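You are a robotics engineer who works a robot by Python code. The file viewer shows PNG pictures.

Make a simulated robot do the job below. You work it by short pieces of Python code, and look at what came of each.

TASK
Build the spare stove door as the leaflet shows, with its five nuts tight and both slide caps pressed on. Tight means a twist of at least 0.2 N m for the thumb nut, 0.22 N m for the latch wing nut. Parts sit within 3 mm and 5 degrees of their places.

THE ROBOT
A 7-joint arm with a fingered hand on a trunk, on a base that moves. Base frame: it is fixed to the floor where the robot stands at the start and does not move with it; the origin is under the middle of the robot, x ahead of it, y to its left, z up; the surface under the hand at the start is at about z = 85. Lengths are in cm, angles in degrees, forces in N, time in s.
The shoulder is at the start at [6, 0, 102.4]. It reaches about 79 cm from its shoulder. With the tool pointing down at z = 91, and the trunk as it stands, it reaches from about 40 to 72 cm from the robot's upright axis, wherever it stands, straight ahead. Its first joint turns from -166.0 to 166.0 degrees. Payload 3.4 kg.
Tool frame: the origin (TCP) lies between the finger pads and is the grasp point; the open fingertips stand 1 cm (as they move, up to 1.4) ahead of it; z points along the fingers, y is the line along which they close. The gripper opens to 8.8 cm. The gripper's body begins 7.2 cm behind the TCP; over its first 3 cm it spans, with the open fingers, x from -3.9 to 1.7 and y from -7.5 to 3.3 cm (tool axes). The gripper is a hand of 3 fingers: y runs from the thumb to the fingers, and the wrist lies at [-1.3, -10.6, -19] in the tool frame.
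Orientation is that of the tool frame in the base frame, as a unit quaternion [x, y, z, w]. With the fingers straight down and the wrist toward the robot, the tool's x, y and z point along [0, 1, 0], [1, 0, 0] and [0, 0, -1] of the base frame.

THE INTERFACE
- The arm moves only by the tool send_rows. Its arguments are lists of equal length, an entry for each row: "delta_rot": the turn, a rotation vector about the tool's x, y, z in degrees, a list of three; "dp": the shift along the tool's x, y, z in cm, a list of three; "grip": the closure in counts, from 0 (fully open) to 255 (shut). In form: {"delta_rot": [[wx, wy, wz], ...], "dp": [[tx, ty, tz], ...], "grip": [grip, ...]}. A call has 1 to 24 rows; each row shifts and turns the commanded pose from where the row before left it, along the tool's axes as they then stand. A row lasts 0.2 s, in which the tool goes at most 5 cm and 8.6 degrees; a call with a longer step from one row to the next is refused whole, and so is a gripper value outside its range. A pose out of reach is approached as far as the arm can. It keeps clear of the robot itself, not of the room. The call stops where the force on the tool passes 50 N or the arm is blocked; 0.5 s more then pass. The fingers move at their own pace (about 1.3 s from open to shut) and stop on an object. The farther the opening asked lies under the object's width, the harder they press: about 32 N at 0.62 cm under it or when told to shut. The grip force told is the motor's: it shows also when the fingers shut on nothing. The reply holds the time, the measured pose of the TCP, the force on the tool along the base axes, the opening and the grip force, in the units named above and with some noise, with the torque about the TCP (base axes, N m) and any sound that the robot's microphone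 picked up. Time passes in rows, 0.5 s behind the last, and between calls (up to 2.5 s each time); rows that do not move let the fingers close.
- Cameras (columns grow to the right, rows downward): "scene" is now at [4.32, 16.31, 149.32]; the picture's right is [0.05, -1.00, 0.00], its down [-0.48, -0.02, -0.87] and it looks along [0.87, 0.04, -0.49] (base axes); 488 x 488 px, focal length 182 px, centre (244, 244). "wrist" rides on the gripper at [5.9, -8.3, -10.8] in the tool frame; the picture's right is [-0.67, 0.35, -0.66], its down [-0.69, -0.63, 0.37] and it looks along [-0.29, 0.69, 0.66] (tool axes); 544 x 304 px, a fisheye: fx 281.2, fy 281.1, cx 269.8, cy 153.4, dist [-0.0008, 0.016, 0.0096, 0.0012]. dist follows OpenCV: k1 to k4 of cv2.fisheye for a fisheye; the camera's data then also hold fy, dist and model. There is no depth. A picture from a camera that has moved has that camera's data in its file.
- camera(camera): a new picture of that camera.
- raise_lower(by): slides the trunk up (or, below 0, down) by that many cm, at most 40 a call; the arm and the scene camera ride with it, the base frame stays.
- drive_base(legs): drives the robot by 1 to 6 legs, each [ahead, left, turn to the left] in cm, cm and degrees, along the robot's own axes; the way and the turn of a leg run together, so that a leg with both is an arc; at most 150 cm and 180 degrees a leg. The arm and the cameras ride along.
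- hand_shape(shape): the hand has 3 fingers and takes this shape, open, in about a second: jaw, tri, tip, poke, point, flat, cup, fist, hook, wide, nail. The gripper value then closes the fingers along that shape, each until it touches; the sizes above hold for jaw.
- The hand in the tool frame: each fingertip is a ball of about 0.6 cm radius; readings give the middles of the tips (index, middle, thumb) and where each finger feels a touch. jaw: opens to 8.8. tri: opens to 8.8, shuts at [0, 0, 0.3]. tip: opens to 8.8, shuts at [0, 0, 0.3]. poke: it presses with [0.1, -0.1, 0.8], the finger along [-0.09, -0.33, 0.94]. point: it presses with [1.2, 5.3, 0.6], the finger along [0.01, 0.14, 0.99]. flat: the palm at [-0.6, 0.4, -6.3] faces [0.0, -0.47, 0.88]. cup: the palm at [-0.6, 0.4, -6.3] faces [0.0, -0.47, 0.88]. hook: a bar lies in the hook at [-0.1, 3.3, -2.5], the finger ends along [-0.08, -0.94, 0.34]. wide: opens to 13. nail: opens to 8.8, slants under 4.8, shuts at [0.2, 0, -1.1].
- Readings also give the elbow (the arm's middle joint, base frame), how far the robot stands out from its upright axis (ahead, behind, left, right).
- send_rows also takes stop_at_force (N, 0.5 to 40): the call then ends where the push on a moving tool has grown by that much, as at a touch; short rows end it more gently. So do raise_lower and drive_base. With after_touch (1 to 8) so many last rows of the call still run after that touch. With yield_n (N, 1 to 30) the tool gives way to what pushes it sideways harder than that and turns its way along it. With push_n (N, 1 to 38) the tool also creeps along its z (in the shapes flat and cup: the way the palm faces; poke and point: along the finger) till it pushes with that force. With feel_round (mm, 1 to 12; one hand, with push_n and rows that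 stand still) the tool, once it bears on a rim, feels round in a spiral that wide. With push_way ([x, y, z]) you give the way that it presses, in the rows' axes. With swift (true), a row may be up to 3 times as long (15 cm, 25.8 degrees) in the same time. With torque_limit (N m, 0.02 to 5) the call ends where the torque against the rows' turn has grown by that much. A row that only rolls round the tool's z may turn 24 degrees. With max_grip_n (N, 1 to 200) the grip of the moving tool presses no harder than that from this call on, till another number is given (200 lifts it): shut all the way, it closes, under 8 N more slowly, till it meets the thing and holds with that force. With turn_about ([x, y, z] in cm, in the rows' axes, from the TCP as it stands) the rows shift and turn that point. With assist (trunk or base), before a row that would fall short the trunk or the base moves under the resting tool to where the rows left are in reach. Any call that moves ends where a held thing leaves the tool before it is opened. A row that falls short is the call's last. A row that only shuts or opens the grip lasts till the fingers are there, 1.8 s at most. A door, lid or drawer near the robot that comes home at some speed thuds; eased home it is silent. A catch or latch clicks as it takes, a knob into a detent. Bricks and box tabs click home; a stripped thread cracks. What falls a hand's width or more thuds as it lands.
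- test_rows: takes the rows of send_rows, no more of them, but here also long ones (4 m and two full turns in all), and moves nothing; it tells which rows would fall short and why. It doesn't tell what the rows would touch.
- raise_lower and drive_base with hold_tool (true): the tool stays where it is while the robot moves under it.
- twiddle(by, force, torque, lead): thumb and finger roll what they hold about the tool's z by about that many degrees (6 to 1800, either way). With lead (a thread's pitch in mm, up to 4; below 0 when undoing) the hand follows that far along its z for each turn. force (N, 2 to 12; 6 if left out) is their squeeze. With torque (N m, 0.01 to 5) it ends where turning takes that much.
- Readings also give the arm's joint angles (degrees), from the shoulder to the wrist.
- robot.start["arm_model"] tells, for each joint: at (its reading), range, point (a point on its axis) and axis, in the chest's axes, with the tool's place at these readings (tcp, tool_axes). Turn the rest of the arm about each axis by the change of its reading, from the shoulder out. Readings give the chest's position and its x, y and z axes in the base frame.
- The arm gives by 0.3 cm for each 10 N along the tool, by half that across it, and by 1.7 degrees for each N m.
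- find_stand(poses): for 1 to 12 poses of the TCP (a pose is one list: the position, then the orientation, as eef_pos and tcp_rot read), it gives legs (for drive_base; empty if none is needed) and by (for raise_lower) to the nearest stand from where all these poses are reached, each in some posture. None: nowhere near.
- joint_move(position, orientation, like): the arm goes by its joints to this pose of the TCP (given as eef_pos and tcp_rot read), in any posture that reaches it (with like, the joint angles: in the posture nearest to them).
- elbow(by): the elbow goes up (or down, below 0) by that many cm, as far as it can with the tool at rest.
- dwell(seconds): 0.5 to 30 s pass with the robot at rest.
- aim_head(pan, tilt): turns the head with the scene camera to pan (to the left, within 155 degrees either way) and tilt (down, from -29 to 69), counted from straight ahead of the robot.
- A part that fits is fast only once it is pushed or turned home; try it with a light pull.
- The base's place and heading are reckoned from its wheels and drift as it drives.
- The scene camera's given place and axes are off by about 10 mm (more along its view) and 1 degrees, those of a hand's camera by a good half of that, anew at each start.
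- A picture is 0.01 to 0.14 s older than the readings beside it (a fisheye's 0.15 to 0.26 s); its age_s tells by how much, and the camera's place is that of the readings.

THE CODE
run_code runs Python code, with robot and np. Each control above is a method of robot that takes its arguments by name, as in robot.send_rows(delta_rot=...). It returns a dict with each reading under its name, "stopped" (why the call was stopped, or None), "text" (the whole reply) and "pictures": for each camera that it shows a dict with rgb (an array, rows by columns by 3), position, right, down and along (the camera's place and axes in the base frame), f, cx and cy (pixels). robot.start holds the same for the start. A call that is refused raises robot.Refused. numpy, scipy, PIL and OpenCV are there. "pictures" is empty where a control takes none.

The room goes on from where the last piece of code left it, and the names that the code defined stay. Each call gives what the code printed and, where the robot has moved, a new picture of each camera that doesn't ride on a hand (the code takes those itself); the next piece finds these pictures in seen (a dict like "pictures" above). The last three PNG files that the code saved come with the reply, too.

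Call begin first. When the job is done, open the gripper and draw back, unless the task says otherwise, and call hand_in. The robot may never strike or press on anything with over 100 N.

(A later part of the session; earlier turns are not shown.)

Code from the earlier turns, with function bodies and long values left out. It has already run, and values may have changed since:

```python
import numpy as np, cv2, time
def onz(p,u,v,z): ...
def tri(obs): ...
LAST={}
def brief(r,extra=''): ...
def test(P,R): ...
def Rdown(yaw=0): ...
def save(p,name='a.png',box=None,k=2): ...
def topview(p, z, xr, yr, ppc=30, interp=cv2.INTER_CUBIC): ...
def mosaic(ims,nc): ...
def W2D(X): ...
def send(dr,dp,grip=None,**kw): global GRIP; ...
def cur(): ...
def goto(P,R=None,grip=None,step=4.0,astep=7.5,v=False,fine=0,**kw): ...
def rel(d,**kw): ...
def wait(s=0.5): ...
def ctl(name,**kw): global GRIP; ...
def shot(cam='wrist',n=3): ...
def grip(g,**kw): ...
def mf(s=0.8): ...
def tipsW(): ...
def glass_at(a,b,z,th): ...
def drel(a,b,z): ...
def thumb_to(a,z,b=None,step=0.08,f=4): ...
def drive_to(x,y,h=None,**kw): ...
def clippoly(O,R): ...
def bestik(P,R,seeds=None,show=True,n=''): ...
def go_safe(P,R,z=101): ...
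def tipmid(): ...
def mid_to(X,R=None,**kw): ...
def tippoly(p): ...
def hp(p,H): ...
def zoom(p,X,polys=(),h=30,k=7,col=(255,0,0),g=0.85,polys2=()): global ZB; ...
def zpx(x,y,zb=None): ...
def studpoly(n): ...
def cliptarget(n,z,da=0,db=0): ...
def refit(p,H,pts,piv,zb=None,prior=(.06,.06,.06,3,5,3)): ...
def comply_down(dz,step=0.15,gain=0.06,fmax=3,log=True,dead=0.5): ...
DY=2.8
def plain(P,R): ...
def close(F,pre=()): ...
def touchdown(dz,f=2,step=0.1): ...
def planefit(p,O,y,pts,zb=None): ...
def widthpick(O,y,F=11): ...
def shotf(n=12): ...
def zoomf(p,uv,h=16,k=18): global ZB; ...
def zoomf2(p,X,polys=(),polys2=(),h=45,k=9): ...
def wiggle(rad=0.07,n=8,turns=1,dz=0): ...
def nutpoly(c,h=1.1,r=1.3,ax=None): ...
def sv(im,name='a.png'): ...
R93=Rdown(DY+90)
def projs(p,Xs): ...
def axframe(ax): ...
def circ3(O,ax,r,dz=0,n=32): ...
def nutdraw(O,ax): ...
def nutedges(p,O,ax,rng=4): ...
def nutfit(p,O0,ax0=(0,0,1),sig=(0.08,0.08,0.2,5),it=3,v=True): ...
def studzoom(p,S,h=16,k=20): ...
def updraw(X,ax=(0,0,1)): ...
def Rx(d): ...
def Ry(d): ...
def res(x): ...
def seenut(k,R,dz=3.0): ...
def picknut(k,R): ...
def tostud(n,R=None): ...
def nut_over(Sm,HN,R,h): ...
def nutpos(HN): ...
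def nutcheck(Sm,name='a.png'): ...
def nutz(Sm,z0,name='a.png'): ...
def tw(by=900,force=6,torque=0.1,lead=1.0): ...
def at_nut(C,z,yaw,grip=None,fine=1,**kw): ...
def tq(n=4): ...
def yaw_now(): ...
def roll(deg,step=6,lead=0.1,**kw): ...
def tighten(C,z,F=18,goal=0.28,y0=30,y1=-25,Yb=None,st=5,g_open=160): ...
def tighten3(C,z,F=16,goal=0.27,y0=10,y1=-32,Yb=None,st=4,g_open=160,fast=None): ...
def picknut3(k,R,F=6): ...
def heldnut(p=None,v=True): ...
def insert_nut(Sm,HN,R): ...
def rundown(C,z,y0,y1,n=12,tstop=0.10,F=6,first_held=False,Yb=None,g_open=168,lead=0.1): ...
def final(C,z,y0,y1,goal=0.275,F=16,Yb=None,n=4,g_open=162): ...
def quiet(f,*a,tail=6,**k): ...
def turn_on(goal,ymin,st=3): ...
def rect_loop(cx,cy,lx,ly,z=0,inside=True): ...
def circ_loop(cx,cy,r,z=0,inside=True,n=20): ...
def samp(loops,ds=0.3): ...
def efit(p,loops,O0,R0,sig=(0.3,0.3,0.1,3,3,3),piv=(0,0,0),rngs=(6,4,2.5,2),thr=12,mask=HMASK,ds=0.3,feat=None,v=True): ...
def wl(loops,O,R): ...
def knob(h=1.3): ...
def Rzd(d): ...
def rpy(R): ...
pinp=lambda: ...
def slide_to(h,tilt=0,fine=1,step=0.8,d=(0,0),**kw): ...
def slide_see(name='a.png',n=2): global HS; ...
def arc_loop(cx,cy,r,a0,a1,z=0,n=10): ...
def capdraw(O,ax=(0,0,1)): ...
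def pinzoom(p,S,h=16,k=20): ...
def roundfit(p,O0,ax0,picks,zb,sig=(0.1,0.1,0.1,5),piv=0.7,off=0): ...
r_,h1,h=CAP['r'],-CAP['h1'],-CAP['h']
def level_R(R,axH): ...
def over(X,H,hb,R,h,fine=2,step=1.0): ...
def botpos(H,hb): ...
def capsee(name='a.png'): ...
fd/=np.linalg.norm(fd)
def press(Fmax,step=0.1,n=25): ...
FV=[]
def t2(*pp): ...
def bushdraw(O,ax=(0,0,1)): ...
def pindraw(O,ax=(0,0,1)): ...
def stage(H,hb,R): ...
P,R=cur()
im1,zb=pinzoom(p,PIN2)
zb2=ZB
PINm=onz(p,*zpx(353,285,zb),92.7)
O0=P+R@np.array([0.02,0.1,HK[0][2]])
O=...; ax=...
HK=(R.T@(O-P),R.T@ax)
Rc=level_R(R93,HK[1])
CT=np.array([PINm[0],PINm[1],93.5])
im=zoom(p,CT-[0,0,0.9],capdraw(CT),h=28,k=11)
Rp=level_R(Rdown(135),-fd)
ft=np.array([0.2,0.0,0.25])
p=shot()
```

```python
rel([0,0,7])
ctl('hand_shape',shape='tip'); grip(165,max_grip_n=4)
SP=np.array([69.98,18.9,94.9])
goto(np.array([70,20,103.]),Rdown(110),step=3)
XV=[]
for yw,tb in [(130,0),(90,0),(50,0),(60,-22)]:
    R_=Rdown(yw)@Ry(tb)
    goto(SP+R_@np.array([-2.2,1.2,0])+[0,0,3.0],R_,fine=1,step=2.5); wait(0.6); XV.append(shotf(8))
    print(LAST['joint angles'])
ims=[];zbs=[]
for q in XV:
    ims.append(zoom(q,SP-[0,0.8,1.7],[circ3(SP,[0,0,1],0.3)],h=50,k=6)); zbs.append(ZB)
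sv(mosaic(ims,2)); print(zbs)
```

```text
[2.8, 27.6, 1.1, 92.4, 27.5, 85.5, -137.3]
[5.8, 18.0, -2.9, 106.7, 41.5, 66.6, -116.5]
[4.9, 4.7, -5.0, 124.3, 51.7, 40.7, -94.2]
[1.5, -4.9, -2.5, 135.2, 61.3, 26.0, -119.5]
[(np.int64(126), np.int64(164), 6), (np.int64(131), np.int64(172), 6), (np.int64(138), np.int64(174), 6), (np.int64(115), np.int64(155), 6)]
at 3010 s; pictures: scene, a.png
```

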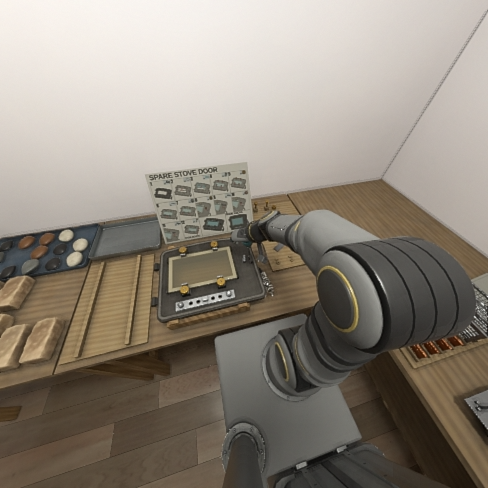

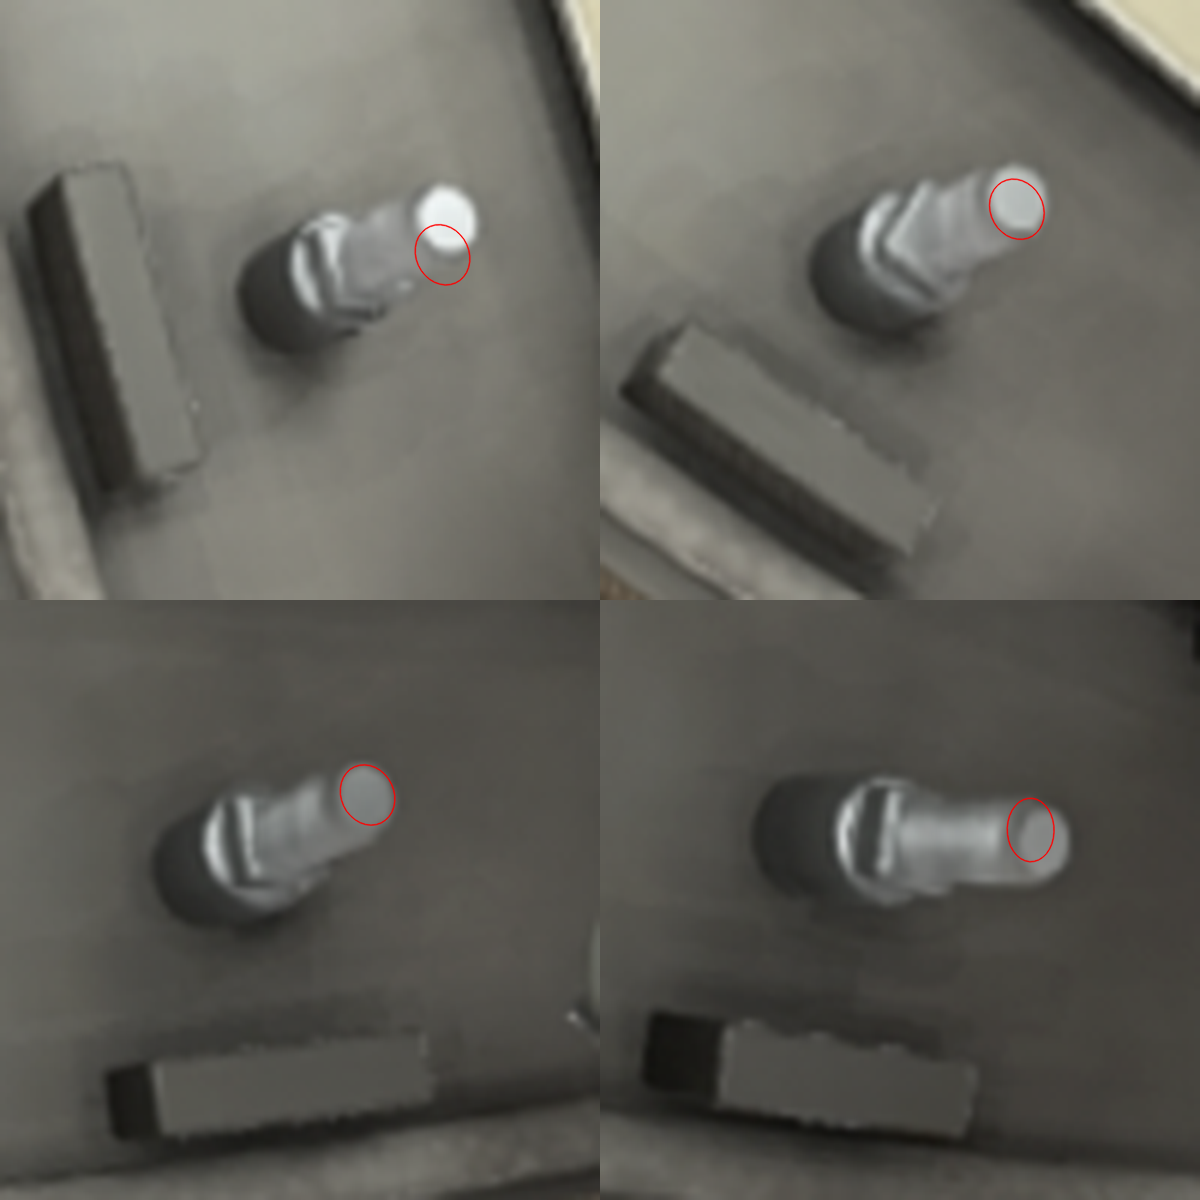

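```python
def tz(pp): return tri([(XV[i],*zpx(x%600,y%600,zbs[i])) for i,(x,y) in pp.items()])
print(tz({0:(446,218),1:(1018,199),2:(367,796),3:(1040,840)}))
SP,e=tz({1:(1018,199),2:(367,796),3:(1040,840)}); print(SP,e,W2D(SP))
print('rest near-front top',tz({0:(63,177),1:(658,372),2:(160,1135),3:(716,1100)}))
print('rest far-front top',tz({0:(128,162),1:(697,322),2:(153,1063),3:(724,1022)}))
print('rest near-back top',tz({0:(142,478),1:(912,555),2:(433,1100),3:(967,1137)}))
for q in XV: print(np.round(q['position'],2))
```

```text
(array([69.745, 18.755, 95.363]), [[-0.1, 0.7], [-0.8, -1.0], [0.4, 0.4], [0.4, -0.2]])
[69.825 18.792 95.236] [[-0.5, -0.0], [0.5, 0.2], [0.1, -0.5]] [ -0.49 -15.98  95.24]
rest near-front top (array([68.333, 15.845, 92.982]), [[-0.7, -0.1], [-1.3, -0.3], [1.4, -0.6], [0.1, -0.8]])
rest far-front top (array([68.307, 16.555, 92.981]), [[-0.8, 0.7], [-1.4, -1.4], [0.9, -0.4], [0.6, -0.2]])
rest near-back top (array([71.414, 15.952, 93.101]), [[-0.3, 0.3], [-1.6, -0.4], [1.2, -0.2], [0.3, -0.7]])
[ 71.92  10.69 109.18]
[ 66.18  11.37 109.15]
[ 62.23  15.55 109.16]
[ 59.53  16.24 106.95]
at 3010 s; pictures: none, as the robot has not moved
```

```python
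SP=np.array([69.745,18.755,95.36])
def spindraw(SP,yaw=DY,zs=(93.0,93.45),a=0.85):
    b=np.array([SP[0],SP[1],0]); Rr=Rzd(yaw)
    return [circ3(SP,[0,0,1],0.3),circ3(SP,[0,0,1],0.39,-0.1),circ3(b+[0,0,91.55],[0,0,1],0.6),circ3(b+[0,0,zs[0]],[0,0,1],0.6)]+wl([rect_loop(0,0,a,a,zs[0]),rect_loop(0,0,a,a,zs[1])],b,Rr)
ims=[]
for q in XV:
    ims.append(zoom(q,SP-[0,0,1.9],spindraw(SP),h=30,k=10))
sv(mosaic(ims,2))
```

```text
at 3010 s; pictures: a.png
```

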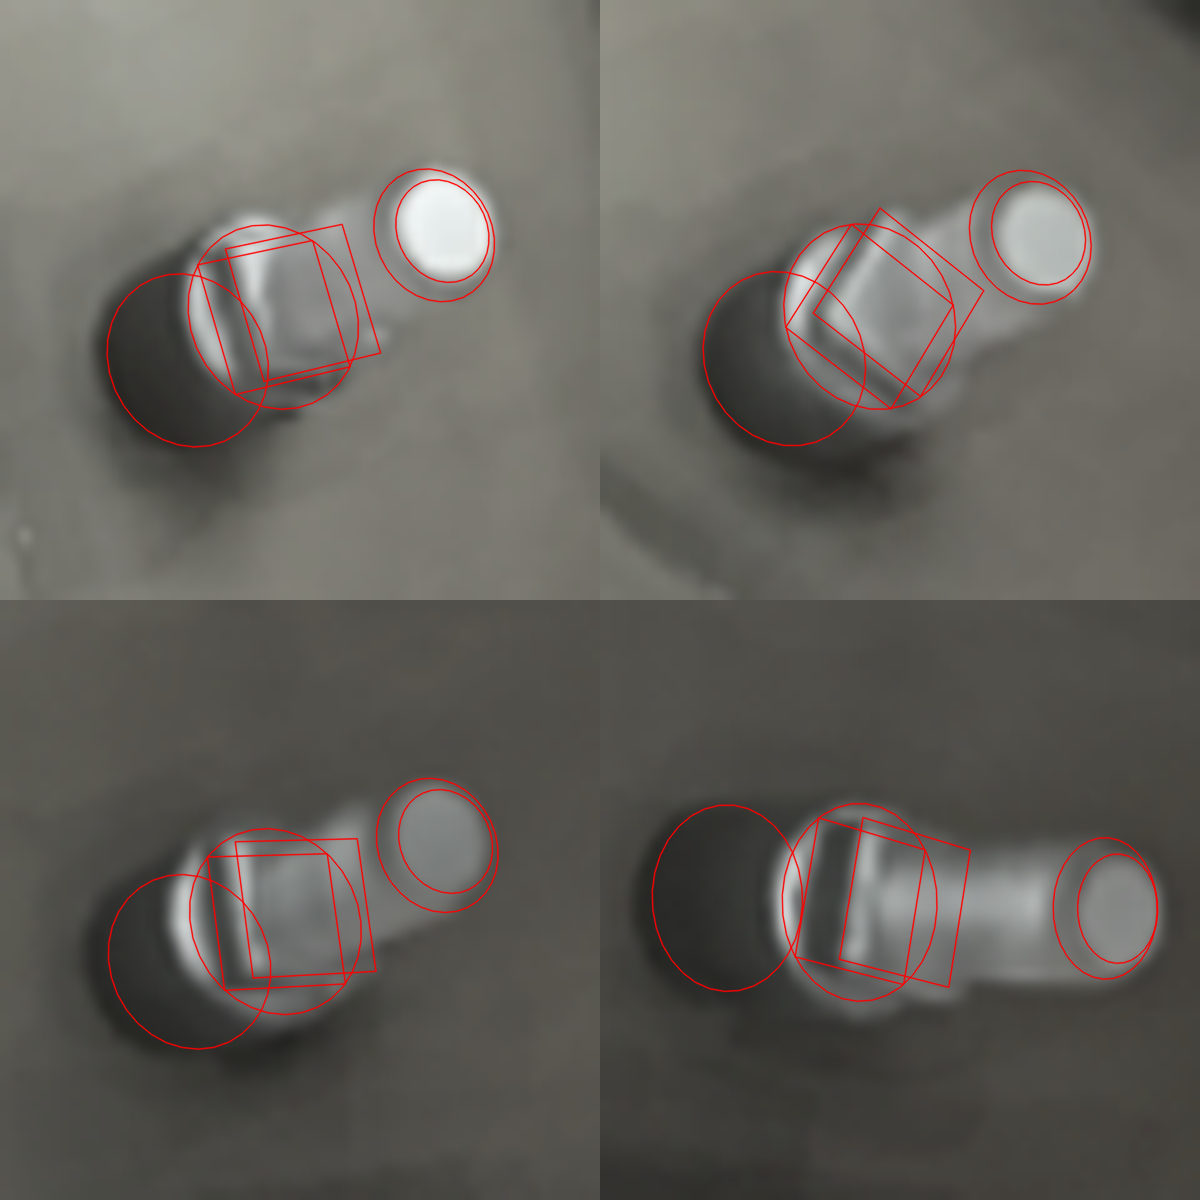

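```python
print(tri([(FV[1],523/2-.25,287/2-.25),(FV[3],489/2-.25,314/2-.25),(FV[4],544/2-.25,279/2-.25)]))
for q,uv in [(FV[0],(467,361)),(FV[1],(523,287)),(FV[3],(489,314)),(FV[4],(544,279))]: print(onz(q,uv[0]/2-.25,uv[1]/2-.25,87.5))
for yw in (3,30): bestik(np.array([69.75,18.75,93.]),Rdown(yw),n=str(yw))
BU=onz(FV[4],544/2-.25,279/2-.25,87.5)
RF=Rdown(-66)@Ry(35); bestik(BU+[0,0,-0.4],RF)
rel([0,0,6])
plain(np.array([92,-3,103.]),RF)
goto(BU+[0,0,-0.6]+RF@np.array([0,0,-3.8]),RF,fine=1,step=2,grip=165); wait(0.6); print(LAST['joint angles'])
p=shotf(6); FV.append(p); save(p,'b.png')
def bushdraw(O,ax=(0,0,1)): return [circ3(O,ax,0.7),circ3(O,ax,1.17),circ3(O,ax,1.17,-1.5)]
sv(zoom(p,BU-[0,0,.7],bushdraw(BU),h=28,k=11,polys2=tippoly(p))); zb=ZB
```

```text
(array([103.984,  -4.097,  87.994]), [[-0.3, 1.5], [-1.0, -0.4], [-0.2, -1.2]])
[104.206  -4.381  87.5  ]
[104.441  -4.269  87.5  ]
[104.24  -4.46  87.5 ]
[104.231  -4.464  87.5  ]
3 [ -5.  -2.   0. 143. -68.   4.  72.] err 0.0 0.0 elbow [ 38.  14. 134.] wrist [ 59.  17. 112.]
30 [  5.   2.  -0. 140.  72.  20. -98.] err 0.0 0.0 elbow [ 39.  13. 134.] wrist [ 61.  12. 112.]
 [ 18.  74.   3.  41. -40.  21.  95.] err 0.0 0.0 elbow [ 60.   7. 112.] wrist [ 89.   0. 102.]
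jm eef_pos=[92.05, -2.98, 102.88] tcp_rot=[0.933, 0.198, 0.295, -0.062] ft_force=[0.2, 0.4, -0.4] torque=[-0.04, -0.01, -0.03] finger_gap=3.06 finger_force=0.1   
[22.5, 26.6, 5.4, 92.6, -45.7, 17.0, 101.2]
[19.8, 63.9, 4.0, 54.3, -45.0, 18.0, 99.1]
at 3019 s; pictures: scene, b.png, a.png
```

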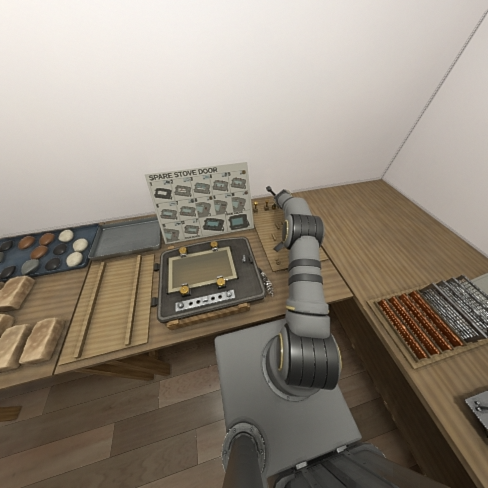

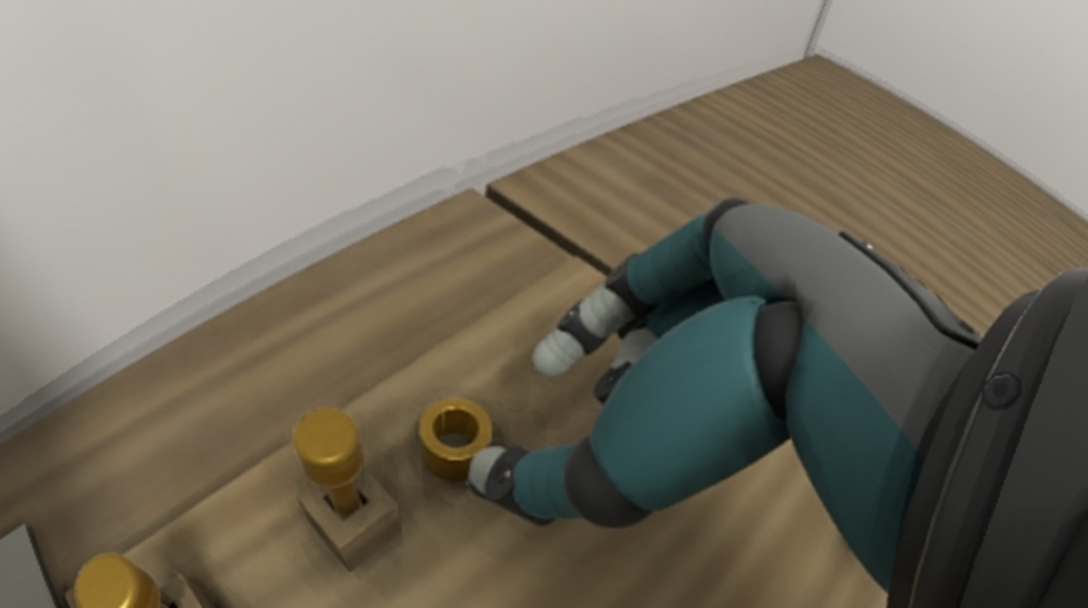

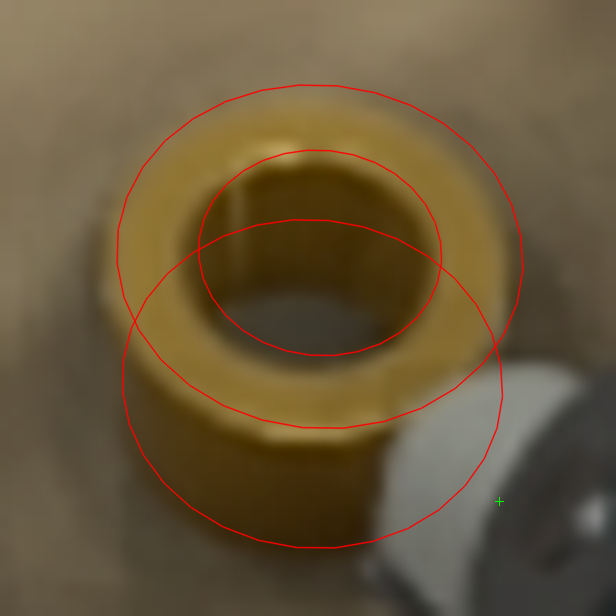

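```python
BU=onz(p,*zpx(306,265,zb),87.5); print(BU)
grip(172)
mid_to(BU+[0,0,-0.58]+RF@np.array([0,0,-1.6]),RF,fine=1,step=1)
mid_to(BU+[0,0,-0.58],RF,fine=2,step=0.6,stop_at_force=3); wait(0.6); print(tipsW(),mf())
p=shotf(4); FV.append(p); sv(zoom(p,BU-[0,0,.7],bushdraw(BU),h=40,k=9,polys2=tippoly(p)),'b.png')
close(4)
P,R=cur(); HB=(R.T@(BU-P),R.T@np.array([0,0,1.]))
rel([0,0,0.8],step=0.4); rel([-3,-1,2],step=1.2); wait(0.5)
print('gap',LAST['finger_gap'],LAST['finger_force'],LAST['fingertips'],LAST.get('touch'))
p=shotf(4); P,R=cur(); O=P+R@HB[0]; ax=R@HB[1]
sv(zoom(p,O-ax*0.7,bushdraw(O,ax),h=32,k=11,polys2=tippoly(p))); zb=ZB
```

```text
[104.203  -4.338  87.5  ]
[[105.09  -6.16  86.81]
 [101.24  -5.37  90.03]
 [103.34  -2.51  87.03]] [-0.09  0.1   0.03]
 eef_pos=[104.09, -4.36, 87.2] tcp_rot=[0.933, 0.199, 0.295, -0.062] ft_force=[0.1, 0.3, -0.8] torque=[-0.02, 0.0, 0.04] finger_gap=1.93 finger_force=4.4   mean force: [0.07, 0.03, -0.11] | touch: [[0.12, 1.01, 0.32], -, [-0.08, -1.07, 0.14]]
gap 1.83 4.1 [[0.01, 1.54, 0.21], [-0.68, -0.2, -4.62], [0.08, -1.59, 0.23]] [[0.12, 1.06, 0.42], None, [-0.05, -1.11, 0.21]]
at 3031 s; pictures: scene, b.png, a.png
```

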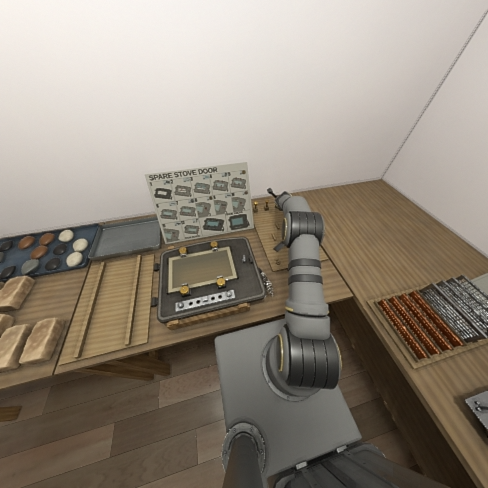

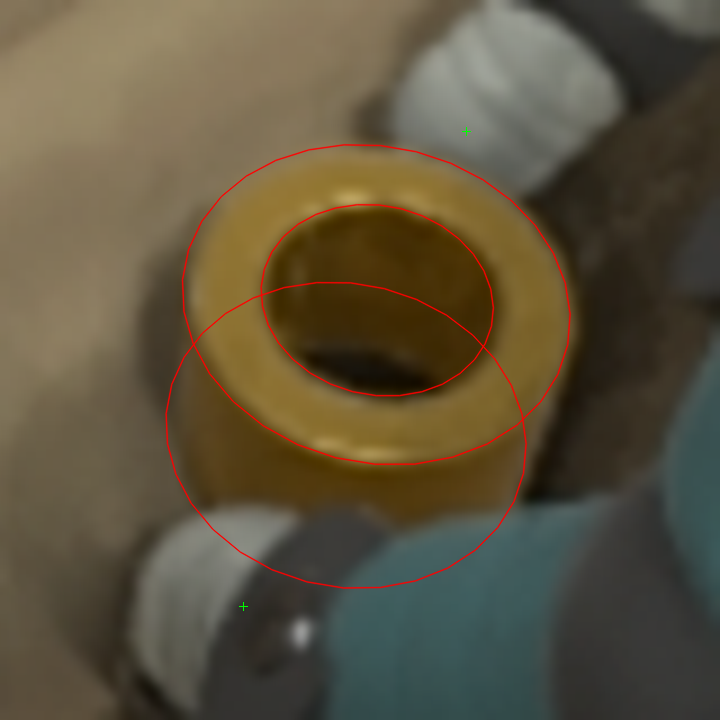

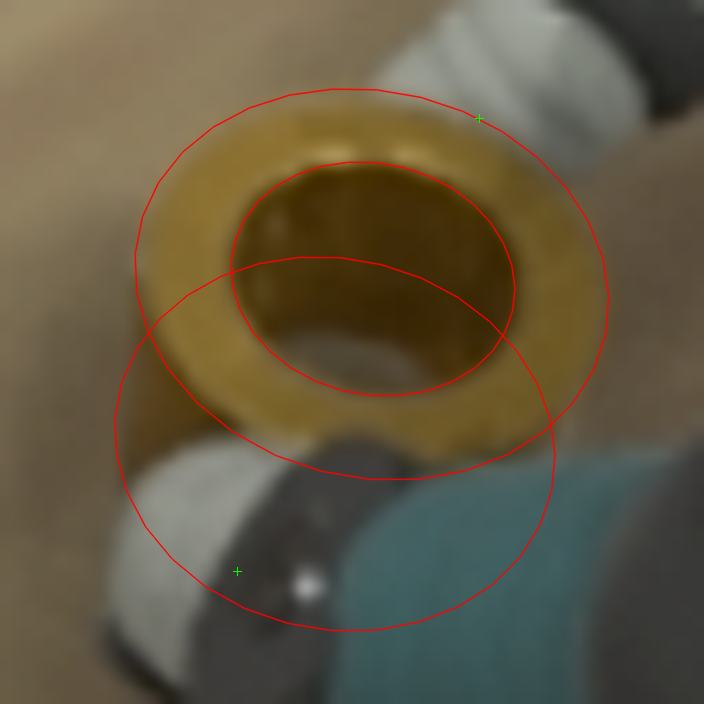

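```python
rel([-4,0,12],step=2.5)
RB=Rdown(35)@Ry(35)
bestik(np.array([69.75,18.75,93.]),RB)
plain(np.array([72,18,105.]),RB)
print(LAST['finger_gap'])
over(SP+RB@np.array([-2.0,1.0,0])*[1,1,0],HB,1.5,RB,1.5,fine=1,step=2.5); wait(0.6)
p=shotf(6); P,R=cur(); O=P+R@HB[0]; ax=R@HB[1]
sv(zoom(p,(O+SP)/2-[0,0,1],bushdraw(O,ax)+spindraw(SP),h=60,k=8,polys2=tippoly(p))); zb=ZB; print(zb,LAST['finger_gap'],LAST.get('touch'))
```

```text
[ 14.  23.  -7. 121.  65.  60. -87.] err 0.0 0.0 elbow [ 48.  10. 131.] wrist [ 68.   3. 108.]
Traceback (most recent call last):
  File "code224", line 5, in <module>
    plain(np.array([72,18,105.]),RB)
    ~~~~~^^^^^^^^^^^^^^^^^^^^^^^^^^^
  File "code91", line 5, in plain
    q=bestik(P,R,seeds=[[0,30,0,90,0,40,0],[0,30,0,90,60,70,-100],[0,30,0,90,-60,70,100]],show=False);return jmove(P,R,q)
                                                                                                             ~~~~~^^^^^^^
  File "code38", line 50, in jmove
    r=ctl('joint_move',position=[float(x) for x in P],orientation=Rot.from_matrix(R).as_quat().tolist(),**kw);brief(r,'jm');print(r['joint angles']);return r
  File "code38", line 44, in ctl
    r=upd(getattr(robot,name)(**kw))
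          ~~~~~~~~~~~~~~~~~~~^^^^^^
Refused: it found no way there; nothing moved
at 3032 s; pictures: scene
```

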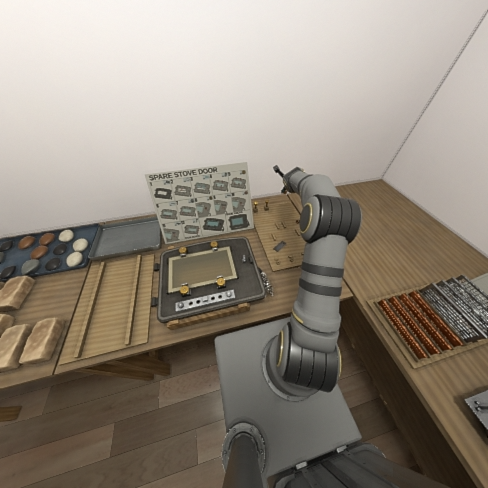

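```python
print(cur()[0])
V1=(np.array([86,0,102.]),Rdown(-10)@Ry(35)); V2=(np.array([72,18,102.]),RB)
print(test(*V1))
goto(*V1,step=2.5,astep=6); print(LAST['joint angles'])
print(test(*V2))
goto(*V2,step=2.5,astep=6); print(LAST['joint angles'],LAST['finger_gap'])
over(SP+RB@np.array([-2.0,1.0,0])*[1,1,0],HB,1.5,RB,1.5,fine=1,step=2.5); wait(0.6)
p=shotf(6); P,R=cur(); O=P+R@HB[0]; ax=R@HB[1]
sv(zoom(p,(O+SP)/2-[0,0,1],bushdraw(O,ax)+spindraw(SP),h=60,k=8,polys2=tippoly(p))); zb=ZB; print(zb,LAST['finger_gap'],LAST.get('touch'))
```

```text
[ 96.964  -5.437 101.88 ]
every row is in reach
fingertips at the last pose, as now bent (base frame): [[87.5, -0.1, 101.8], [85.3, -3.2, 105.4], [84.5, 0.2, 101.8]]
[82.6, 61.3, 78.9, 88.4, -30.6, 38.1, 9.0]
every row is in reach
fingertips at the last pose, as now bent (base frame): [[73.1, 19.0, 101.7], [73.7, 15.3, 105.3], [70.6, 17.2, 101.8]]
[85.5, 67.0, 93.5, 112.0, -26.9, 52.4, -10.0] 1.87
(np.int64(182), np.int64(163), 8) 1.98 [[0.11, 0.93, 0.24], None, [-0.02, -1.21, 0.23]]
at 3041 s; pictures: scene, a.png
```

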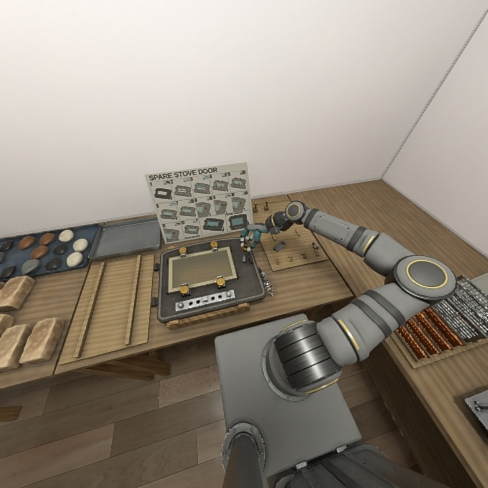

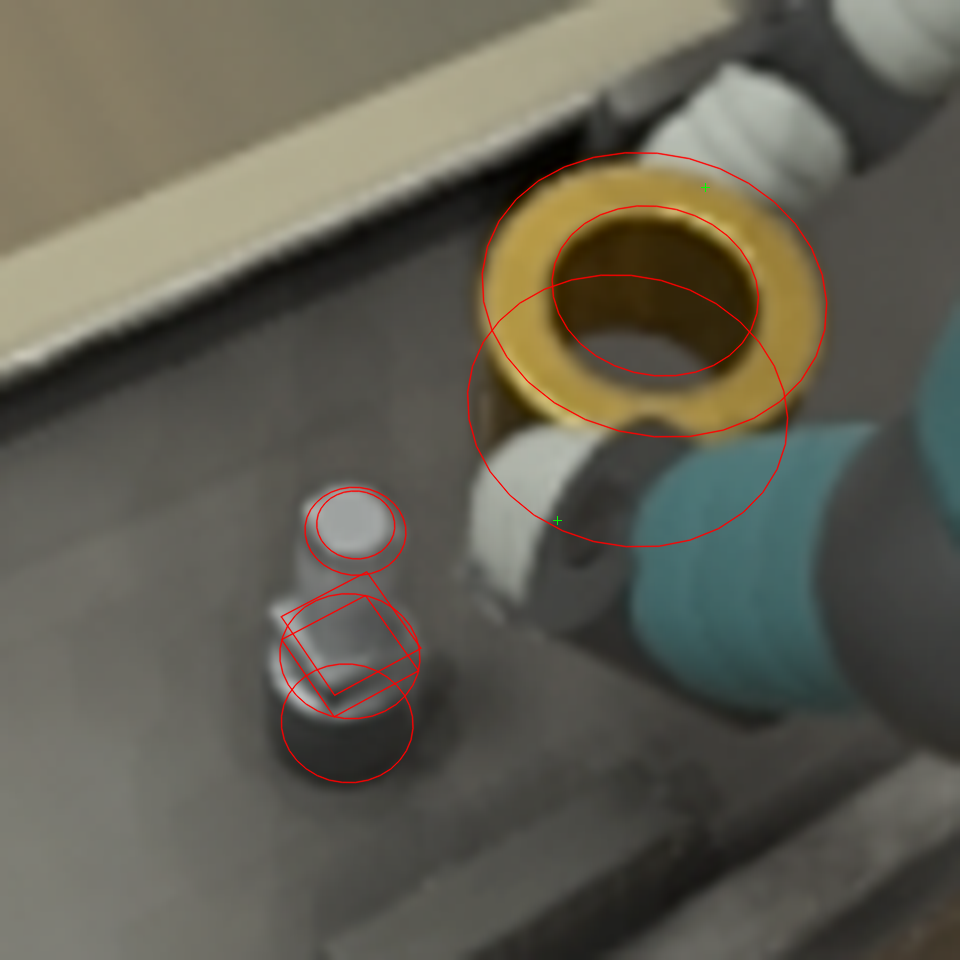

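```python
print(LAST['elbow'])
O,ax=roundfit(p,O,ax,[(551,300,.7,0),(655,217,.7,0),(759,305,.7,0),(660,392,.7,0),(477,305,1.17,0),(827,315,1.17,0),(650,160,1.17,-0.03),(590,337,.7,-1.5),(640,330,.7,-1.5),(700,345,.7,-1.5),(724,368,.7,-1.5)],zb,sig=(0.06,0.06,0.06,8),piv=0.58)
print(O,ax); HB=(R.T@(O-P),R.T@ax)
SPm=onz(p,*zpx(351,520,zb),95.36); print(SPm)
sv(zoom(p,O-ax*0.7,bushdraw(O,ax)+[circ3(O,ax,.7,-1.5)],h=32,k=11),'b.png')
RB2=level_R(RB,HB[1])
over(SPm,HB,1.5,RB2,1.2,fine=1); over(SPm,HB,1.5,RB2,0.2)
over(SPm,HB,1.5,RB2,-1.4,fine=1,step=0.4); print(mf())
comply_down(2.3,step=0.15,fmax=1.5)
print(botpos(HB,1.5),mf(),LAST['finger_gap'],LAST['elbow'])
p=shotf(4); P,R=cur(); O=P+R@HB[0]; ax=R@HB[1]
sv(zoom(p,O,bushdraw(O,ax)+spindraw(SPm),h=45,k=9))
```

```text
[41.61, -10.72, 116.77]
roundfit [-0.   -0.07 -0.02 -5.13 -0.22] res [-0.2 -0.3  0.2  0.1  0.3 -0.   0.2  0.2 -0.4  0.1  0.1]
[71.473 17.909 98.354] [-0.09  -0.003  0.996]
[69.734 18.802 95.36 ]
[ 0.08 -0.1  -0.17]
[69.88 18.73 95.12] [-0.03  0.04 -0.22]
[69.88 18.73 94.96] [ 0.14 -0.39 -0.29]
[69.88 18.73 94.81] [-0.36  0.15 -0.31]
[69.88 18.73 94.67] [-0.14  0.06 -0.54]
[69.88 18.73 94.52] [-0.18  0.11 -0.05]
[69.88 18.74 94.36] [-0.03 -0.35 -0.66]
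[69.88 18.74 94.22] [0.51 0.71 0.17]
[69.92 18.77 94.07] [ 0.87 -0.5   0.  ]
[69.97 18.76 93.93] [ 1.35 -0.78  0.58]
[70.05 18.72 93.94] [-0.39 -0.02 -0.82]
[70.05 18.72 93.79] [-0.15 -0.19 -0.44]
[70.05 18.72 93.64] [ 0.12 -0.33  0.58]
[70.04 18.72 93.49] [ 0.76 -0.38  0.15]
[70.08 18.72 93.35] [-0.99 -0.41 -0.16]
[70.02 18.72 93.19] [ 0.23 -0.46  0.89]
[70.03 18.73 93.04] [-1.33 -1.38  1.66]
[69.95 18.65 93.03] [-0.21 -0.88  0.86]
[69.95 18.6  92.89] [-0.07 -0.47  3.23]
[69.79  18.663 91.726] [-0.01 -0.42  3.  ] 1.32 [42.44, -10.67, 115.58]
at 3070 s; pictures: scene, b.png, a.png
```

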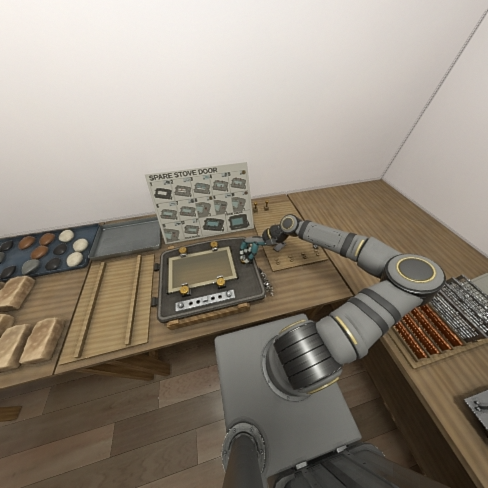

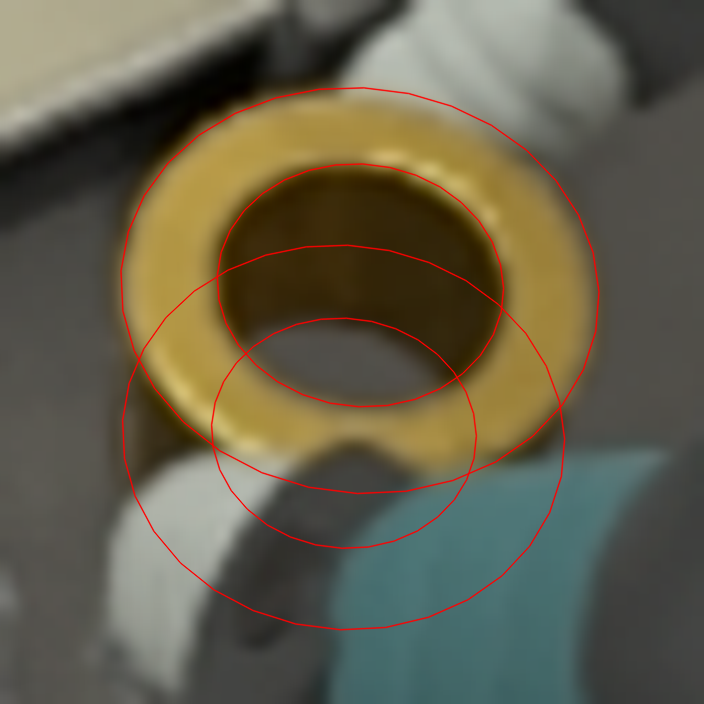

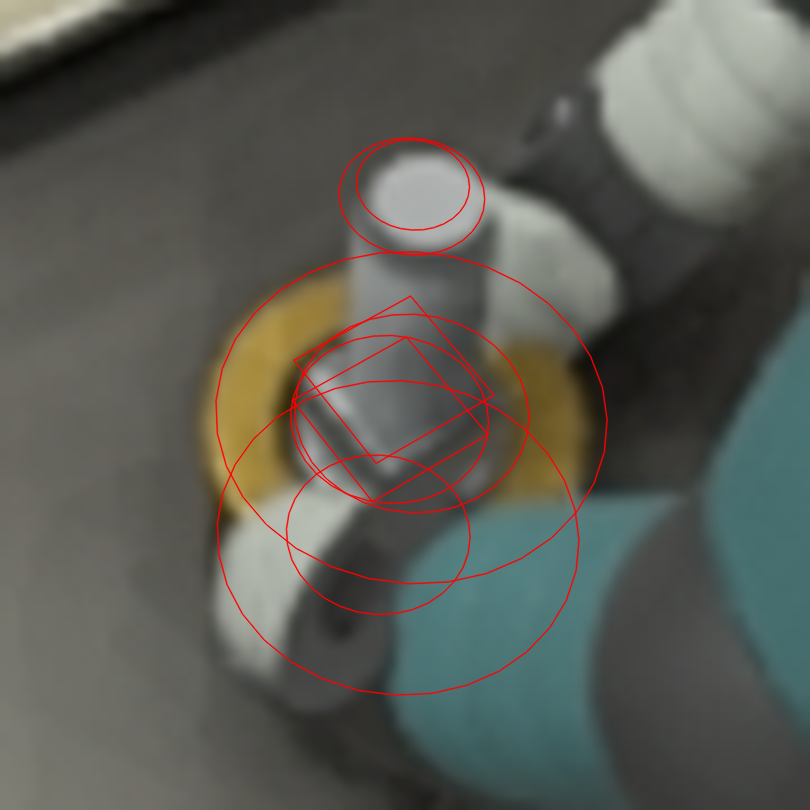

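```python
grip(168); wait(0.5)
rel([0,0,4.5],step=1)
rel([1.5,0,0]); wait(0.6)
p=shotf(6)
Ob=np.array([SPm[0],SPm[1],93.03])
sv(zoom(p,Ob,bushdraw(Ob)+spindraw(SPm),h=34,k=11),'b.png')
rel([0,0,7])
try: plain(np.array([78,1,103.]),Rdown(0))
except Exception as e: print(e)
```

```text
jm eef_pos=[78.04, 0.93, 103.04] tcp_rot=[0.707, 0.707, -0.001, 0.0] ft_force=[0.0, 0.5, -0.2] torque=[0.0, 0.0, 0.0] finger_gap=3.11 finger_force=0.0   
[40.0, 6.4, 15.2, 111.9, 24.2, 29.4, -40.2]
at 3078 s; pictures: scene, b.png
```

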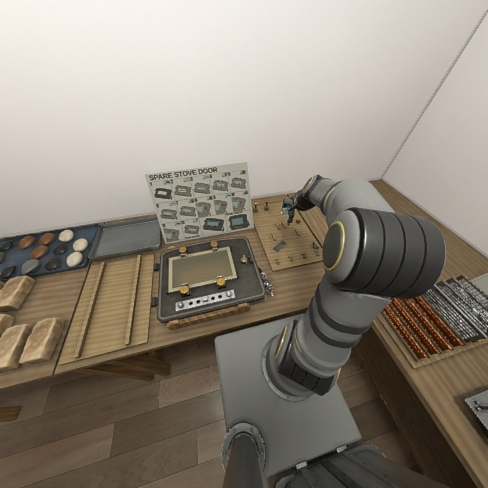

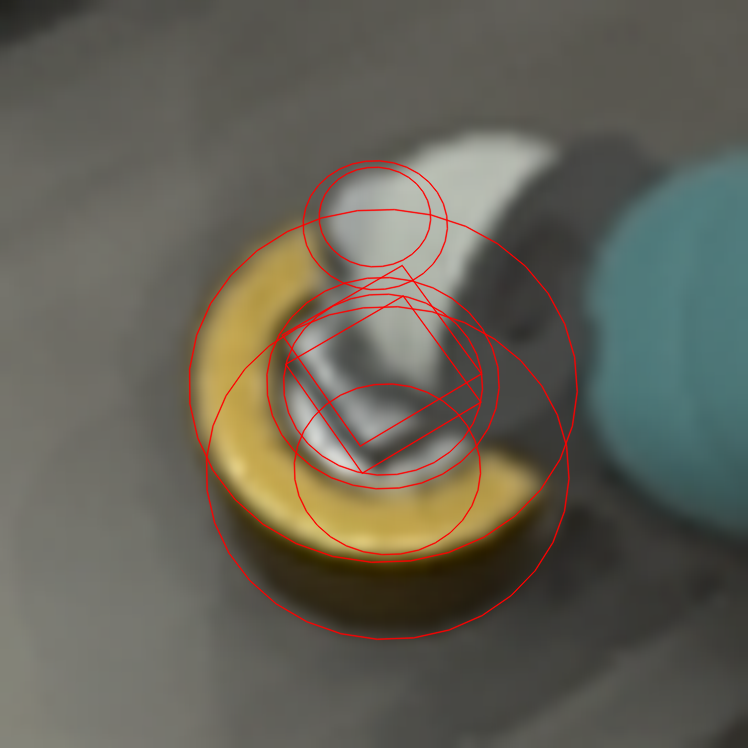

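```python
drive_to(20.5,12.8)
print(LAST['robot x, y, heading'],LAST['chest position'])
ctl('hand_shape',shape='nail'); wait(0.5)
for g in (100,130,150,170,190):
    grip(g,max_grip_n=5); wait(0.5); print(g,LAST['finger_gap'],LAST['fingertips'])
grip(140)
plain(np.array([79,0.6,102.]),Rdown(33))
TV=[]
for yw in (33,-10):
    goto(np.array([79,0.6,86.4])+Rdown(yw)@np.array([-2,1,0])+[0,0,5],Rdown(yw),fine=1); wait(0.6); TV.append(shotf(6))
save(TV[0],'b.png')
sv(np.hstack([np.asarray(topview(q,86.4,(74,84),(-4.5,5.5),ppc=60)) for q in TV]))
```

```text
base [20.23, 12.83, 3.1] None
[20.23, 12.83, 3.1] [20.28, 13.04, 108.17]
100 5.4 [[0.02, 3.25, -0.66], [-0.73, -0.3, -4.01], [-0.04, -3.35, -0.75]]
130 4.42 [[0.15, 2.86, -1.13], [-0.79, -0.29, -3.89], [0.05, -2.8, -1.11]]
150 3.66 [[0.11, 2.4, -1.1], [-0.73, -0.3, -3.86], [0.08, -2.43, -1.23]]
170 3.0 [[0.1, 2.12, -1.09], [-0.8, -0.28, -3.97], [0.0, -2.1, -1.21]]
190 2.27 [[0.19, 1.77, -1.05], [-0.83, -0.32, -3.9], [0.18, -1.89, -1.06]]
jm eef_pos=[78.86, 0.68, 101.95] tcp_rot=[0.476, 0.88, -0.002, -0.001] ft_force=[-0.2, 0.3, -0.9] torque=[-0.01, 0.03, -0.01] finger_gap=3.86 finger_force=0.2   
[40.2, 37.5, 21.0, 71.7, 21.8, 53.0, -66.1]
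at 3098 s; pictures: scene, b.png, a.png
```

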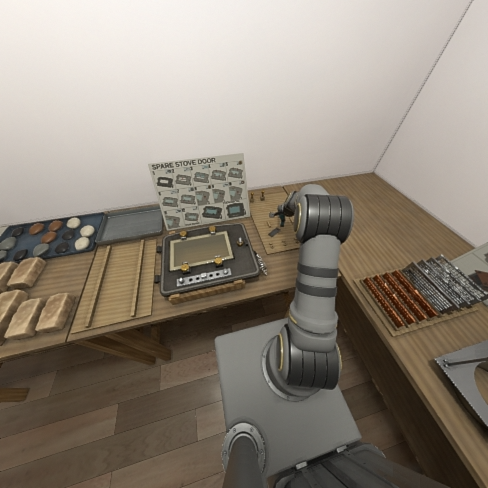

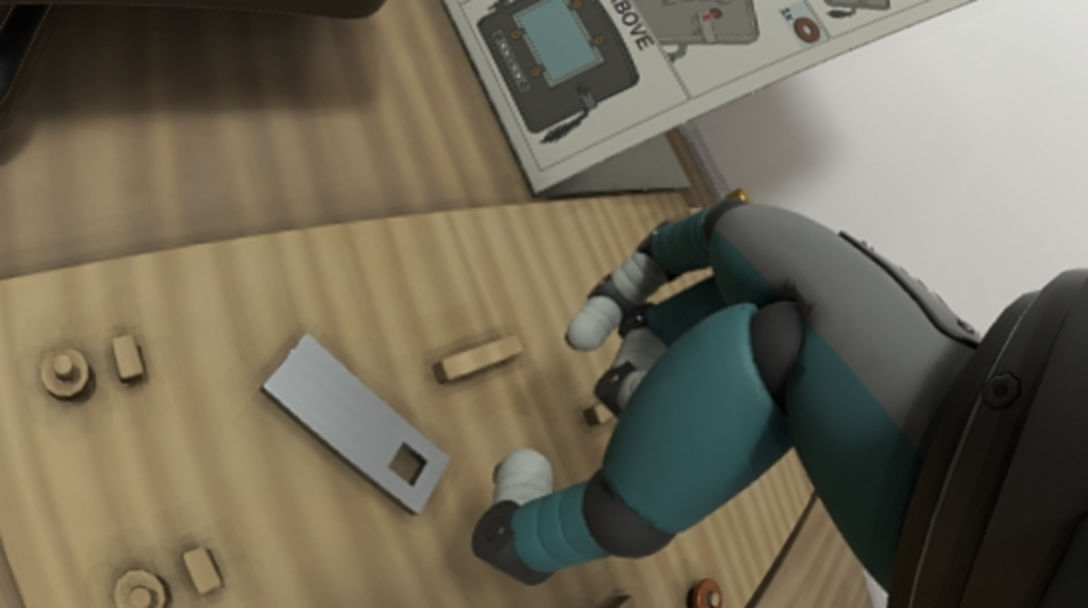

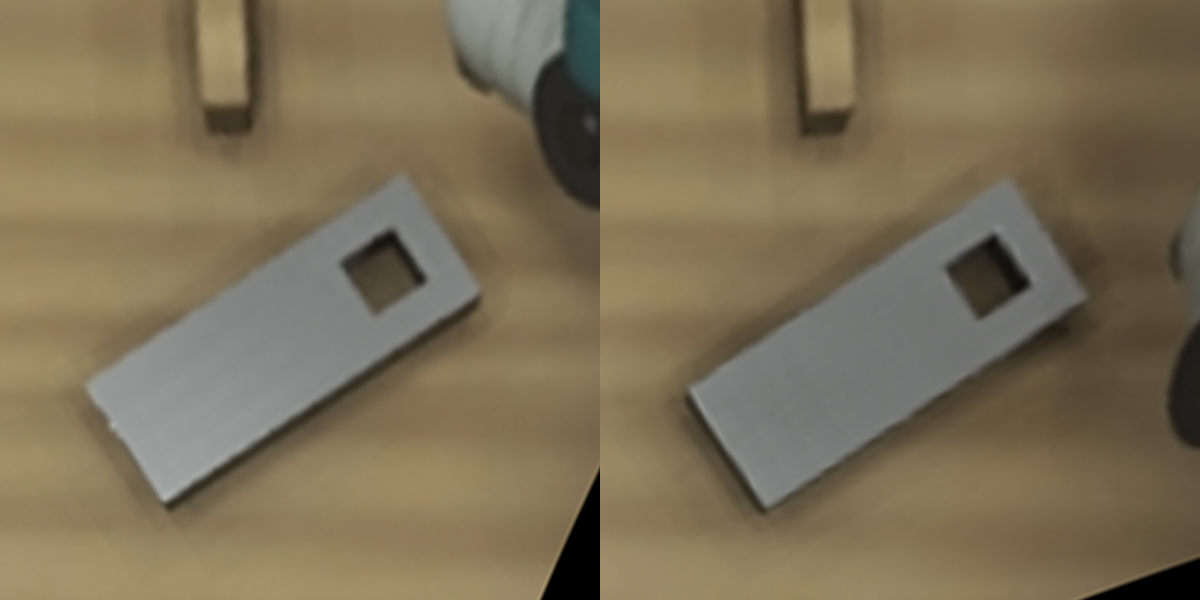

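```python
TL=[rect_loop(0,0,6.4,2.38),rect_loop(2.0,0,1.05,1.05,inside=False)]
grey=lambda im: im[...,2]*1.0
Oq,Rq=efit(TV[0],TL,[78.37,0.77,86.4],Rzd(-56.8),sig=(0.3,0.3,0.03,0.5,0.5,3),feat=grey,ds=0.15); print(Oq,rpy(Rq))
Oq2,Rq2=efit(TV[1],TL,[78.37,0.77,86.4],Rzd(-56.8),sig=(0.3,0.3,0.03,0.5,0.5,3),feat=grey,ds=0.15); print(Oq2,rpy(Rq2))
yq=rpy(Rq)[2]; Rq=Rzd(yq)
RT=Rdown(yq+90)
G=Oq+Rq@np.array([-0.16,0,0])
TMn=np.array([0.1,0,-1.1])
goto(G+[0,0,3.0]-RT@TMn,RT,grip=158,fine=1)
goto(G+[0,0,1.0]-RT@TMn,RT,fine=2,step=0.7,stop_at_force=2); wait(0.5); print(tipsW(),mf())
touchdown(1.0,2,0.1); wait(0.5); print(tipsW(),mf(),LAST.get('touch'),LAST['fingertips'])
p=shot(); sv(zoom(p,Oq,wl(TL,Oq,Rq),h=70,k=6,polys2=tippoly(p)))
```

```text
efit d [-0.    0.   -0.01  0.07  0.24  0.36] n 140 of 140 med -0.03 mad 0.11
[78.37   0.77  86.394] [  0.07   0.24 -56.44]
efit d [-0.02 -0.11  0.03  0.1  -0.32  0.15] n 140 of 140 med 0.05 mad 0.13
[78.268  0.724 86.429] [  0.1   -0.32 -56.65]
[[80.18  2.13 87.35]
 [78.54 -0.06 90.29]
 [76.41 -0.37 87.59]] [ 0.49  0.06 -0.07]
goto eef_pos=[78.39, 0.76, 85.5] tcp_rot=[0.473, 0.881, -0.002, 0.002] ft_force=[0.3, -0.1, 2.5] torque=[0.06, 0.0, -0.03] finger_gap=3.38 finger_force=0.1 STOP: stopped in row 10: the force on the tool changed by as much as was asked; the commanded pose now lies on the row's line, as far along as the tool got touch: [[0.37, 2.05, -0.39], -, -] | joints allow a turn about the tool's z of: [150.0, -50.0] | stopped in row 10: the force on the tool changed by as much as was asked; the commanded pose now lies on the row's line, as far along as the tool got
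[[80.29  2.2  86.52]
 [78.57 -0.07 89.5 ]
 [76.44 -0.38 86.8 ]] [0.46 0.64 1.44] [[0.48, 1.96, -0.38], None, None] [[0.11, 2.37, -1.02], [-0.85, -0.32, -3.99], [0.08, -2.26, -1.29]]
at 3110 s; pictures: scene, a.png
```

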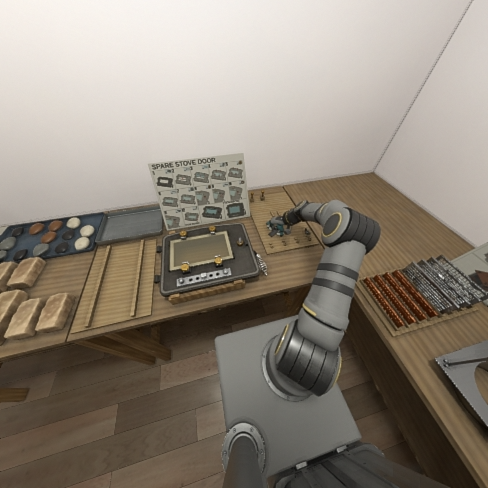

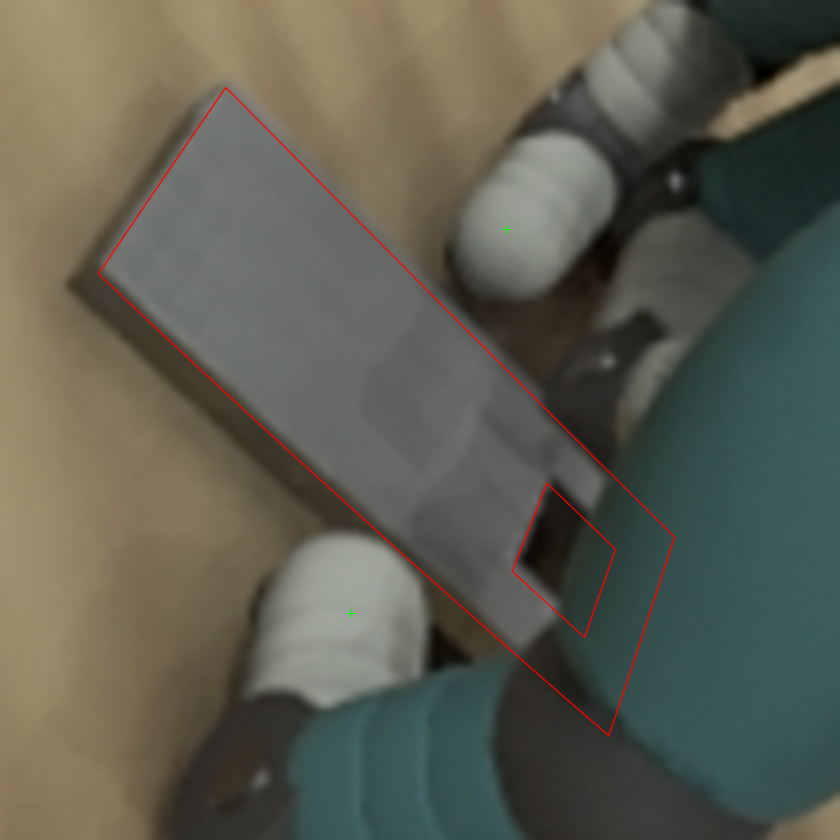

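```python
Z=lambda n:[[0,0,0]]*n
rel([0,0,0.3])
RT=RT@Rx(-2.5)
goto(G+[0,0,0.45]-RT@TMn,RT,fine=1,step=0.5)
r=send(Z(5),Z(5),push_n=3); brief(r); print(tipsW())
r=send(Z(10),Z(10),grip=255,max_grip_n=5,push_n=3); brief(r); print(tipsW(),LAST['fingertips'])
wait(0.5); print(LAST['finger_gap'],LAST['finger_force'],LAST.get('touch'),cur()[0],LAST['eef_pos'])
p=shot(); sv(zoom(p,Oq,wl(TL,Oq,Rq),h=70,k=6,polys2=tippoly(p)))
```

```text
eef_pos=[78.34, 0.96, 85.47] tcp_rot=[0.472, 0.881, 0.02, 0.009] ft_force=[-0.7, 0.0, 4.6] torque=[-0.08, 0.08, 0.01] finger_gap=3.35 finger_force=0.1   mean force: [-0.19, 0.1, 1.57] | touch: [-, -, [0.03, -2.38, -0.6]] | joints allow a turn about the tool's z of: [160.0, -50.0]
[[80.14  2.27 86.52]
 [78.39 -0.05 89.41]
 [76.35 -0.28 86.63]]
 eef_pos=[78.34, 0.93, 85.51] tcp_rot=[0.472, 0.881, 0.02, 0.008] ft_force=[0.6, -1.1, 2.0] torque=[0.0, 0.01, -0.03] finger_gap=1.86 finger_force=5.0   mean force: [-0.9, -0.41, 3.45] | touch: [[0.01, 1.15, -0.9], -, [-0.03, -1.42, -0.76]] | joints allow a turn about the tool's z of: [160.0, -50.0]
[[79.35  1.94 86.51]
 [78.32  0.03 90.16]
 [76.62  0.06 86.54]] [[0.29, 1.47, -0.97], [-0.71, -0.29, -4.7], [0.24, -1.85, -1.14]]
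1.86 4.8 [[0.08, 1.06, -0.88], None, [0.0, -1.44, -0.75]] [78.324  0.916 85.481] [78.35, 0.95, 85.51]
at 3117 s; pictures: scene, a.png
```

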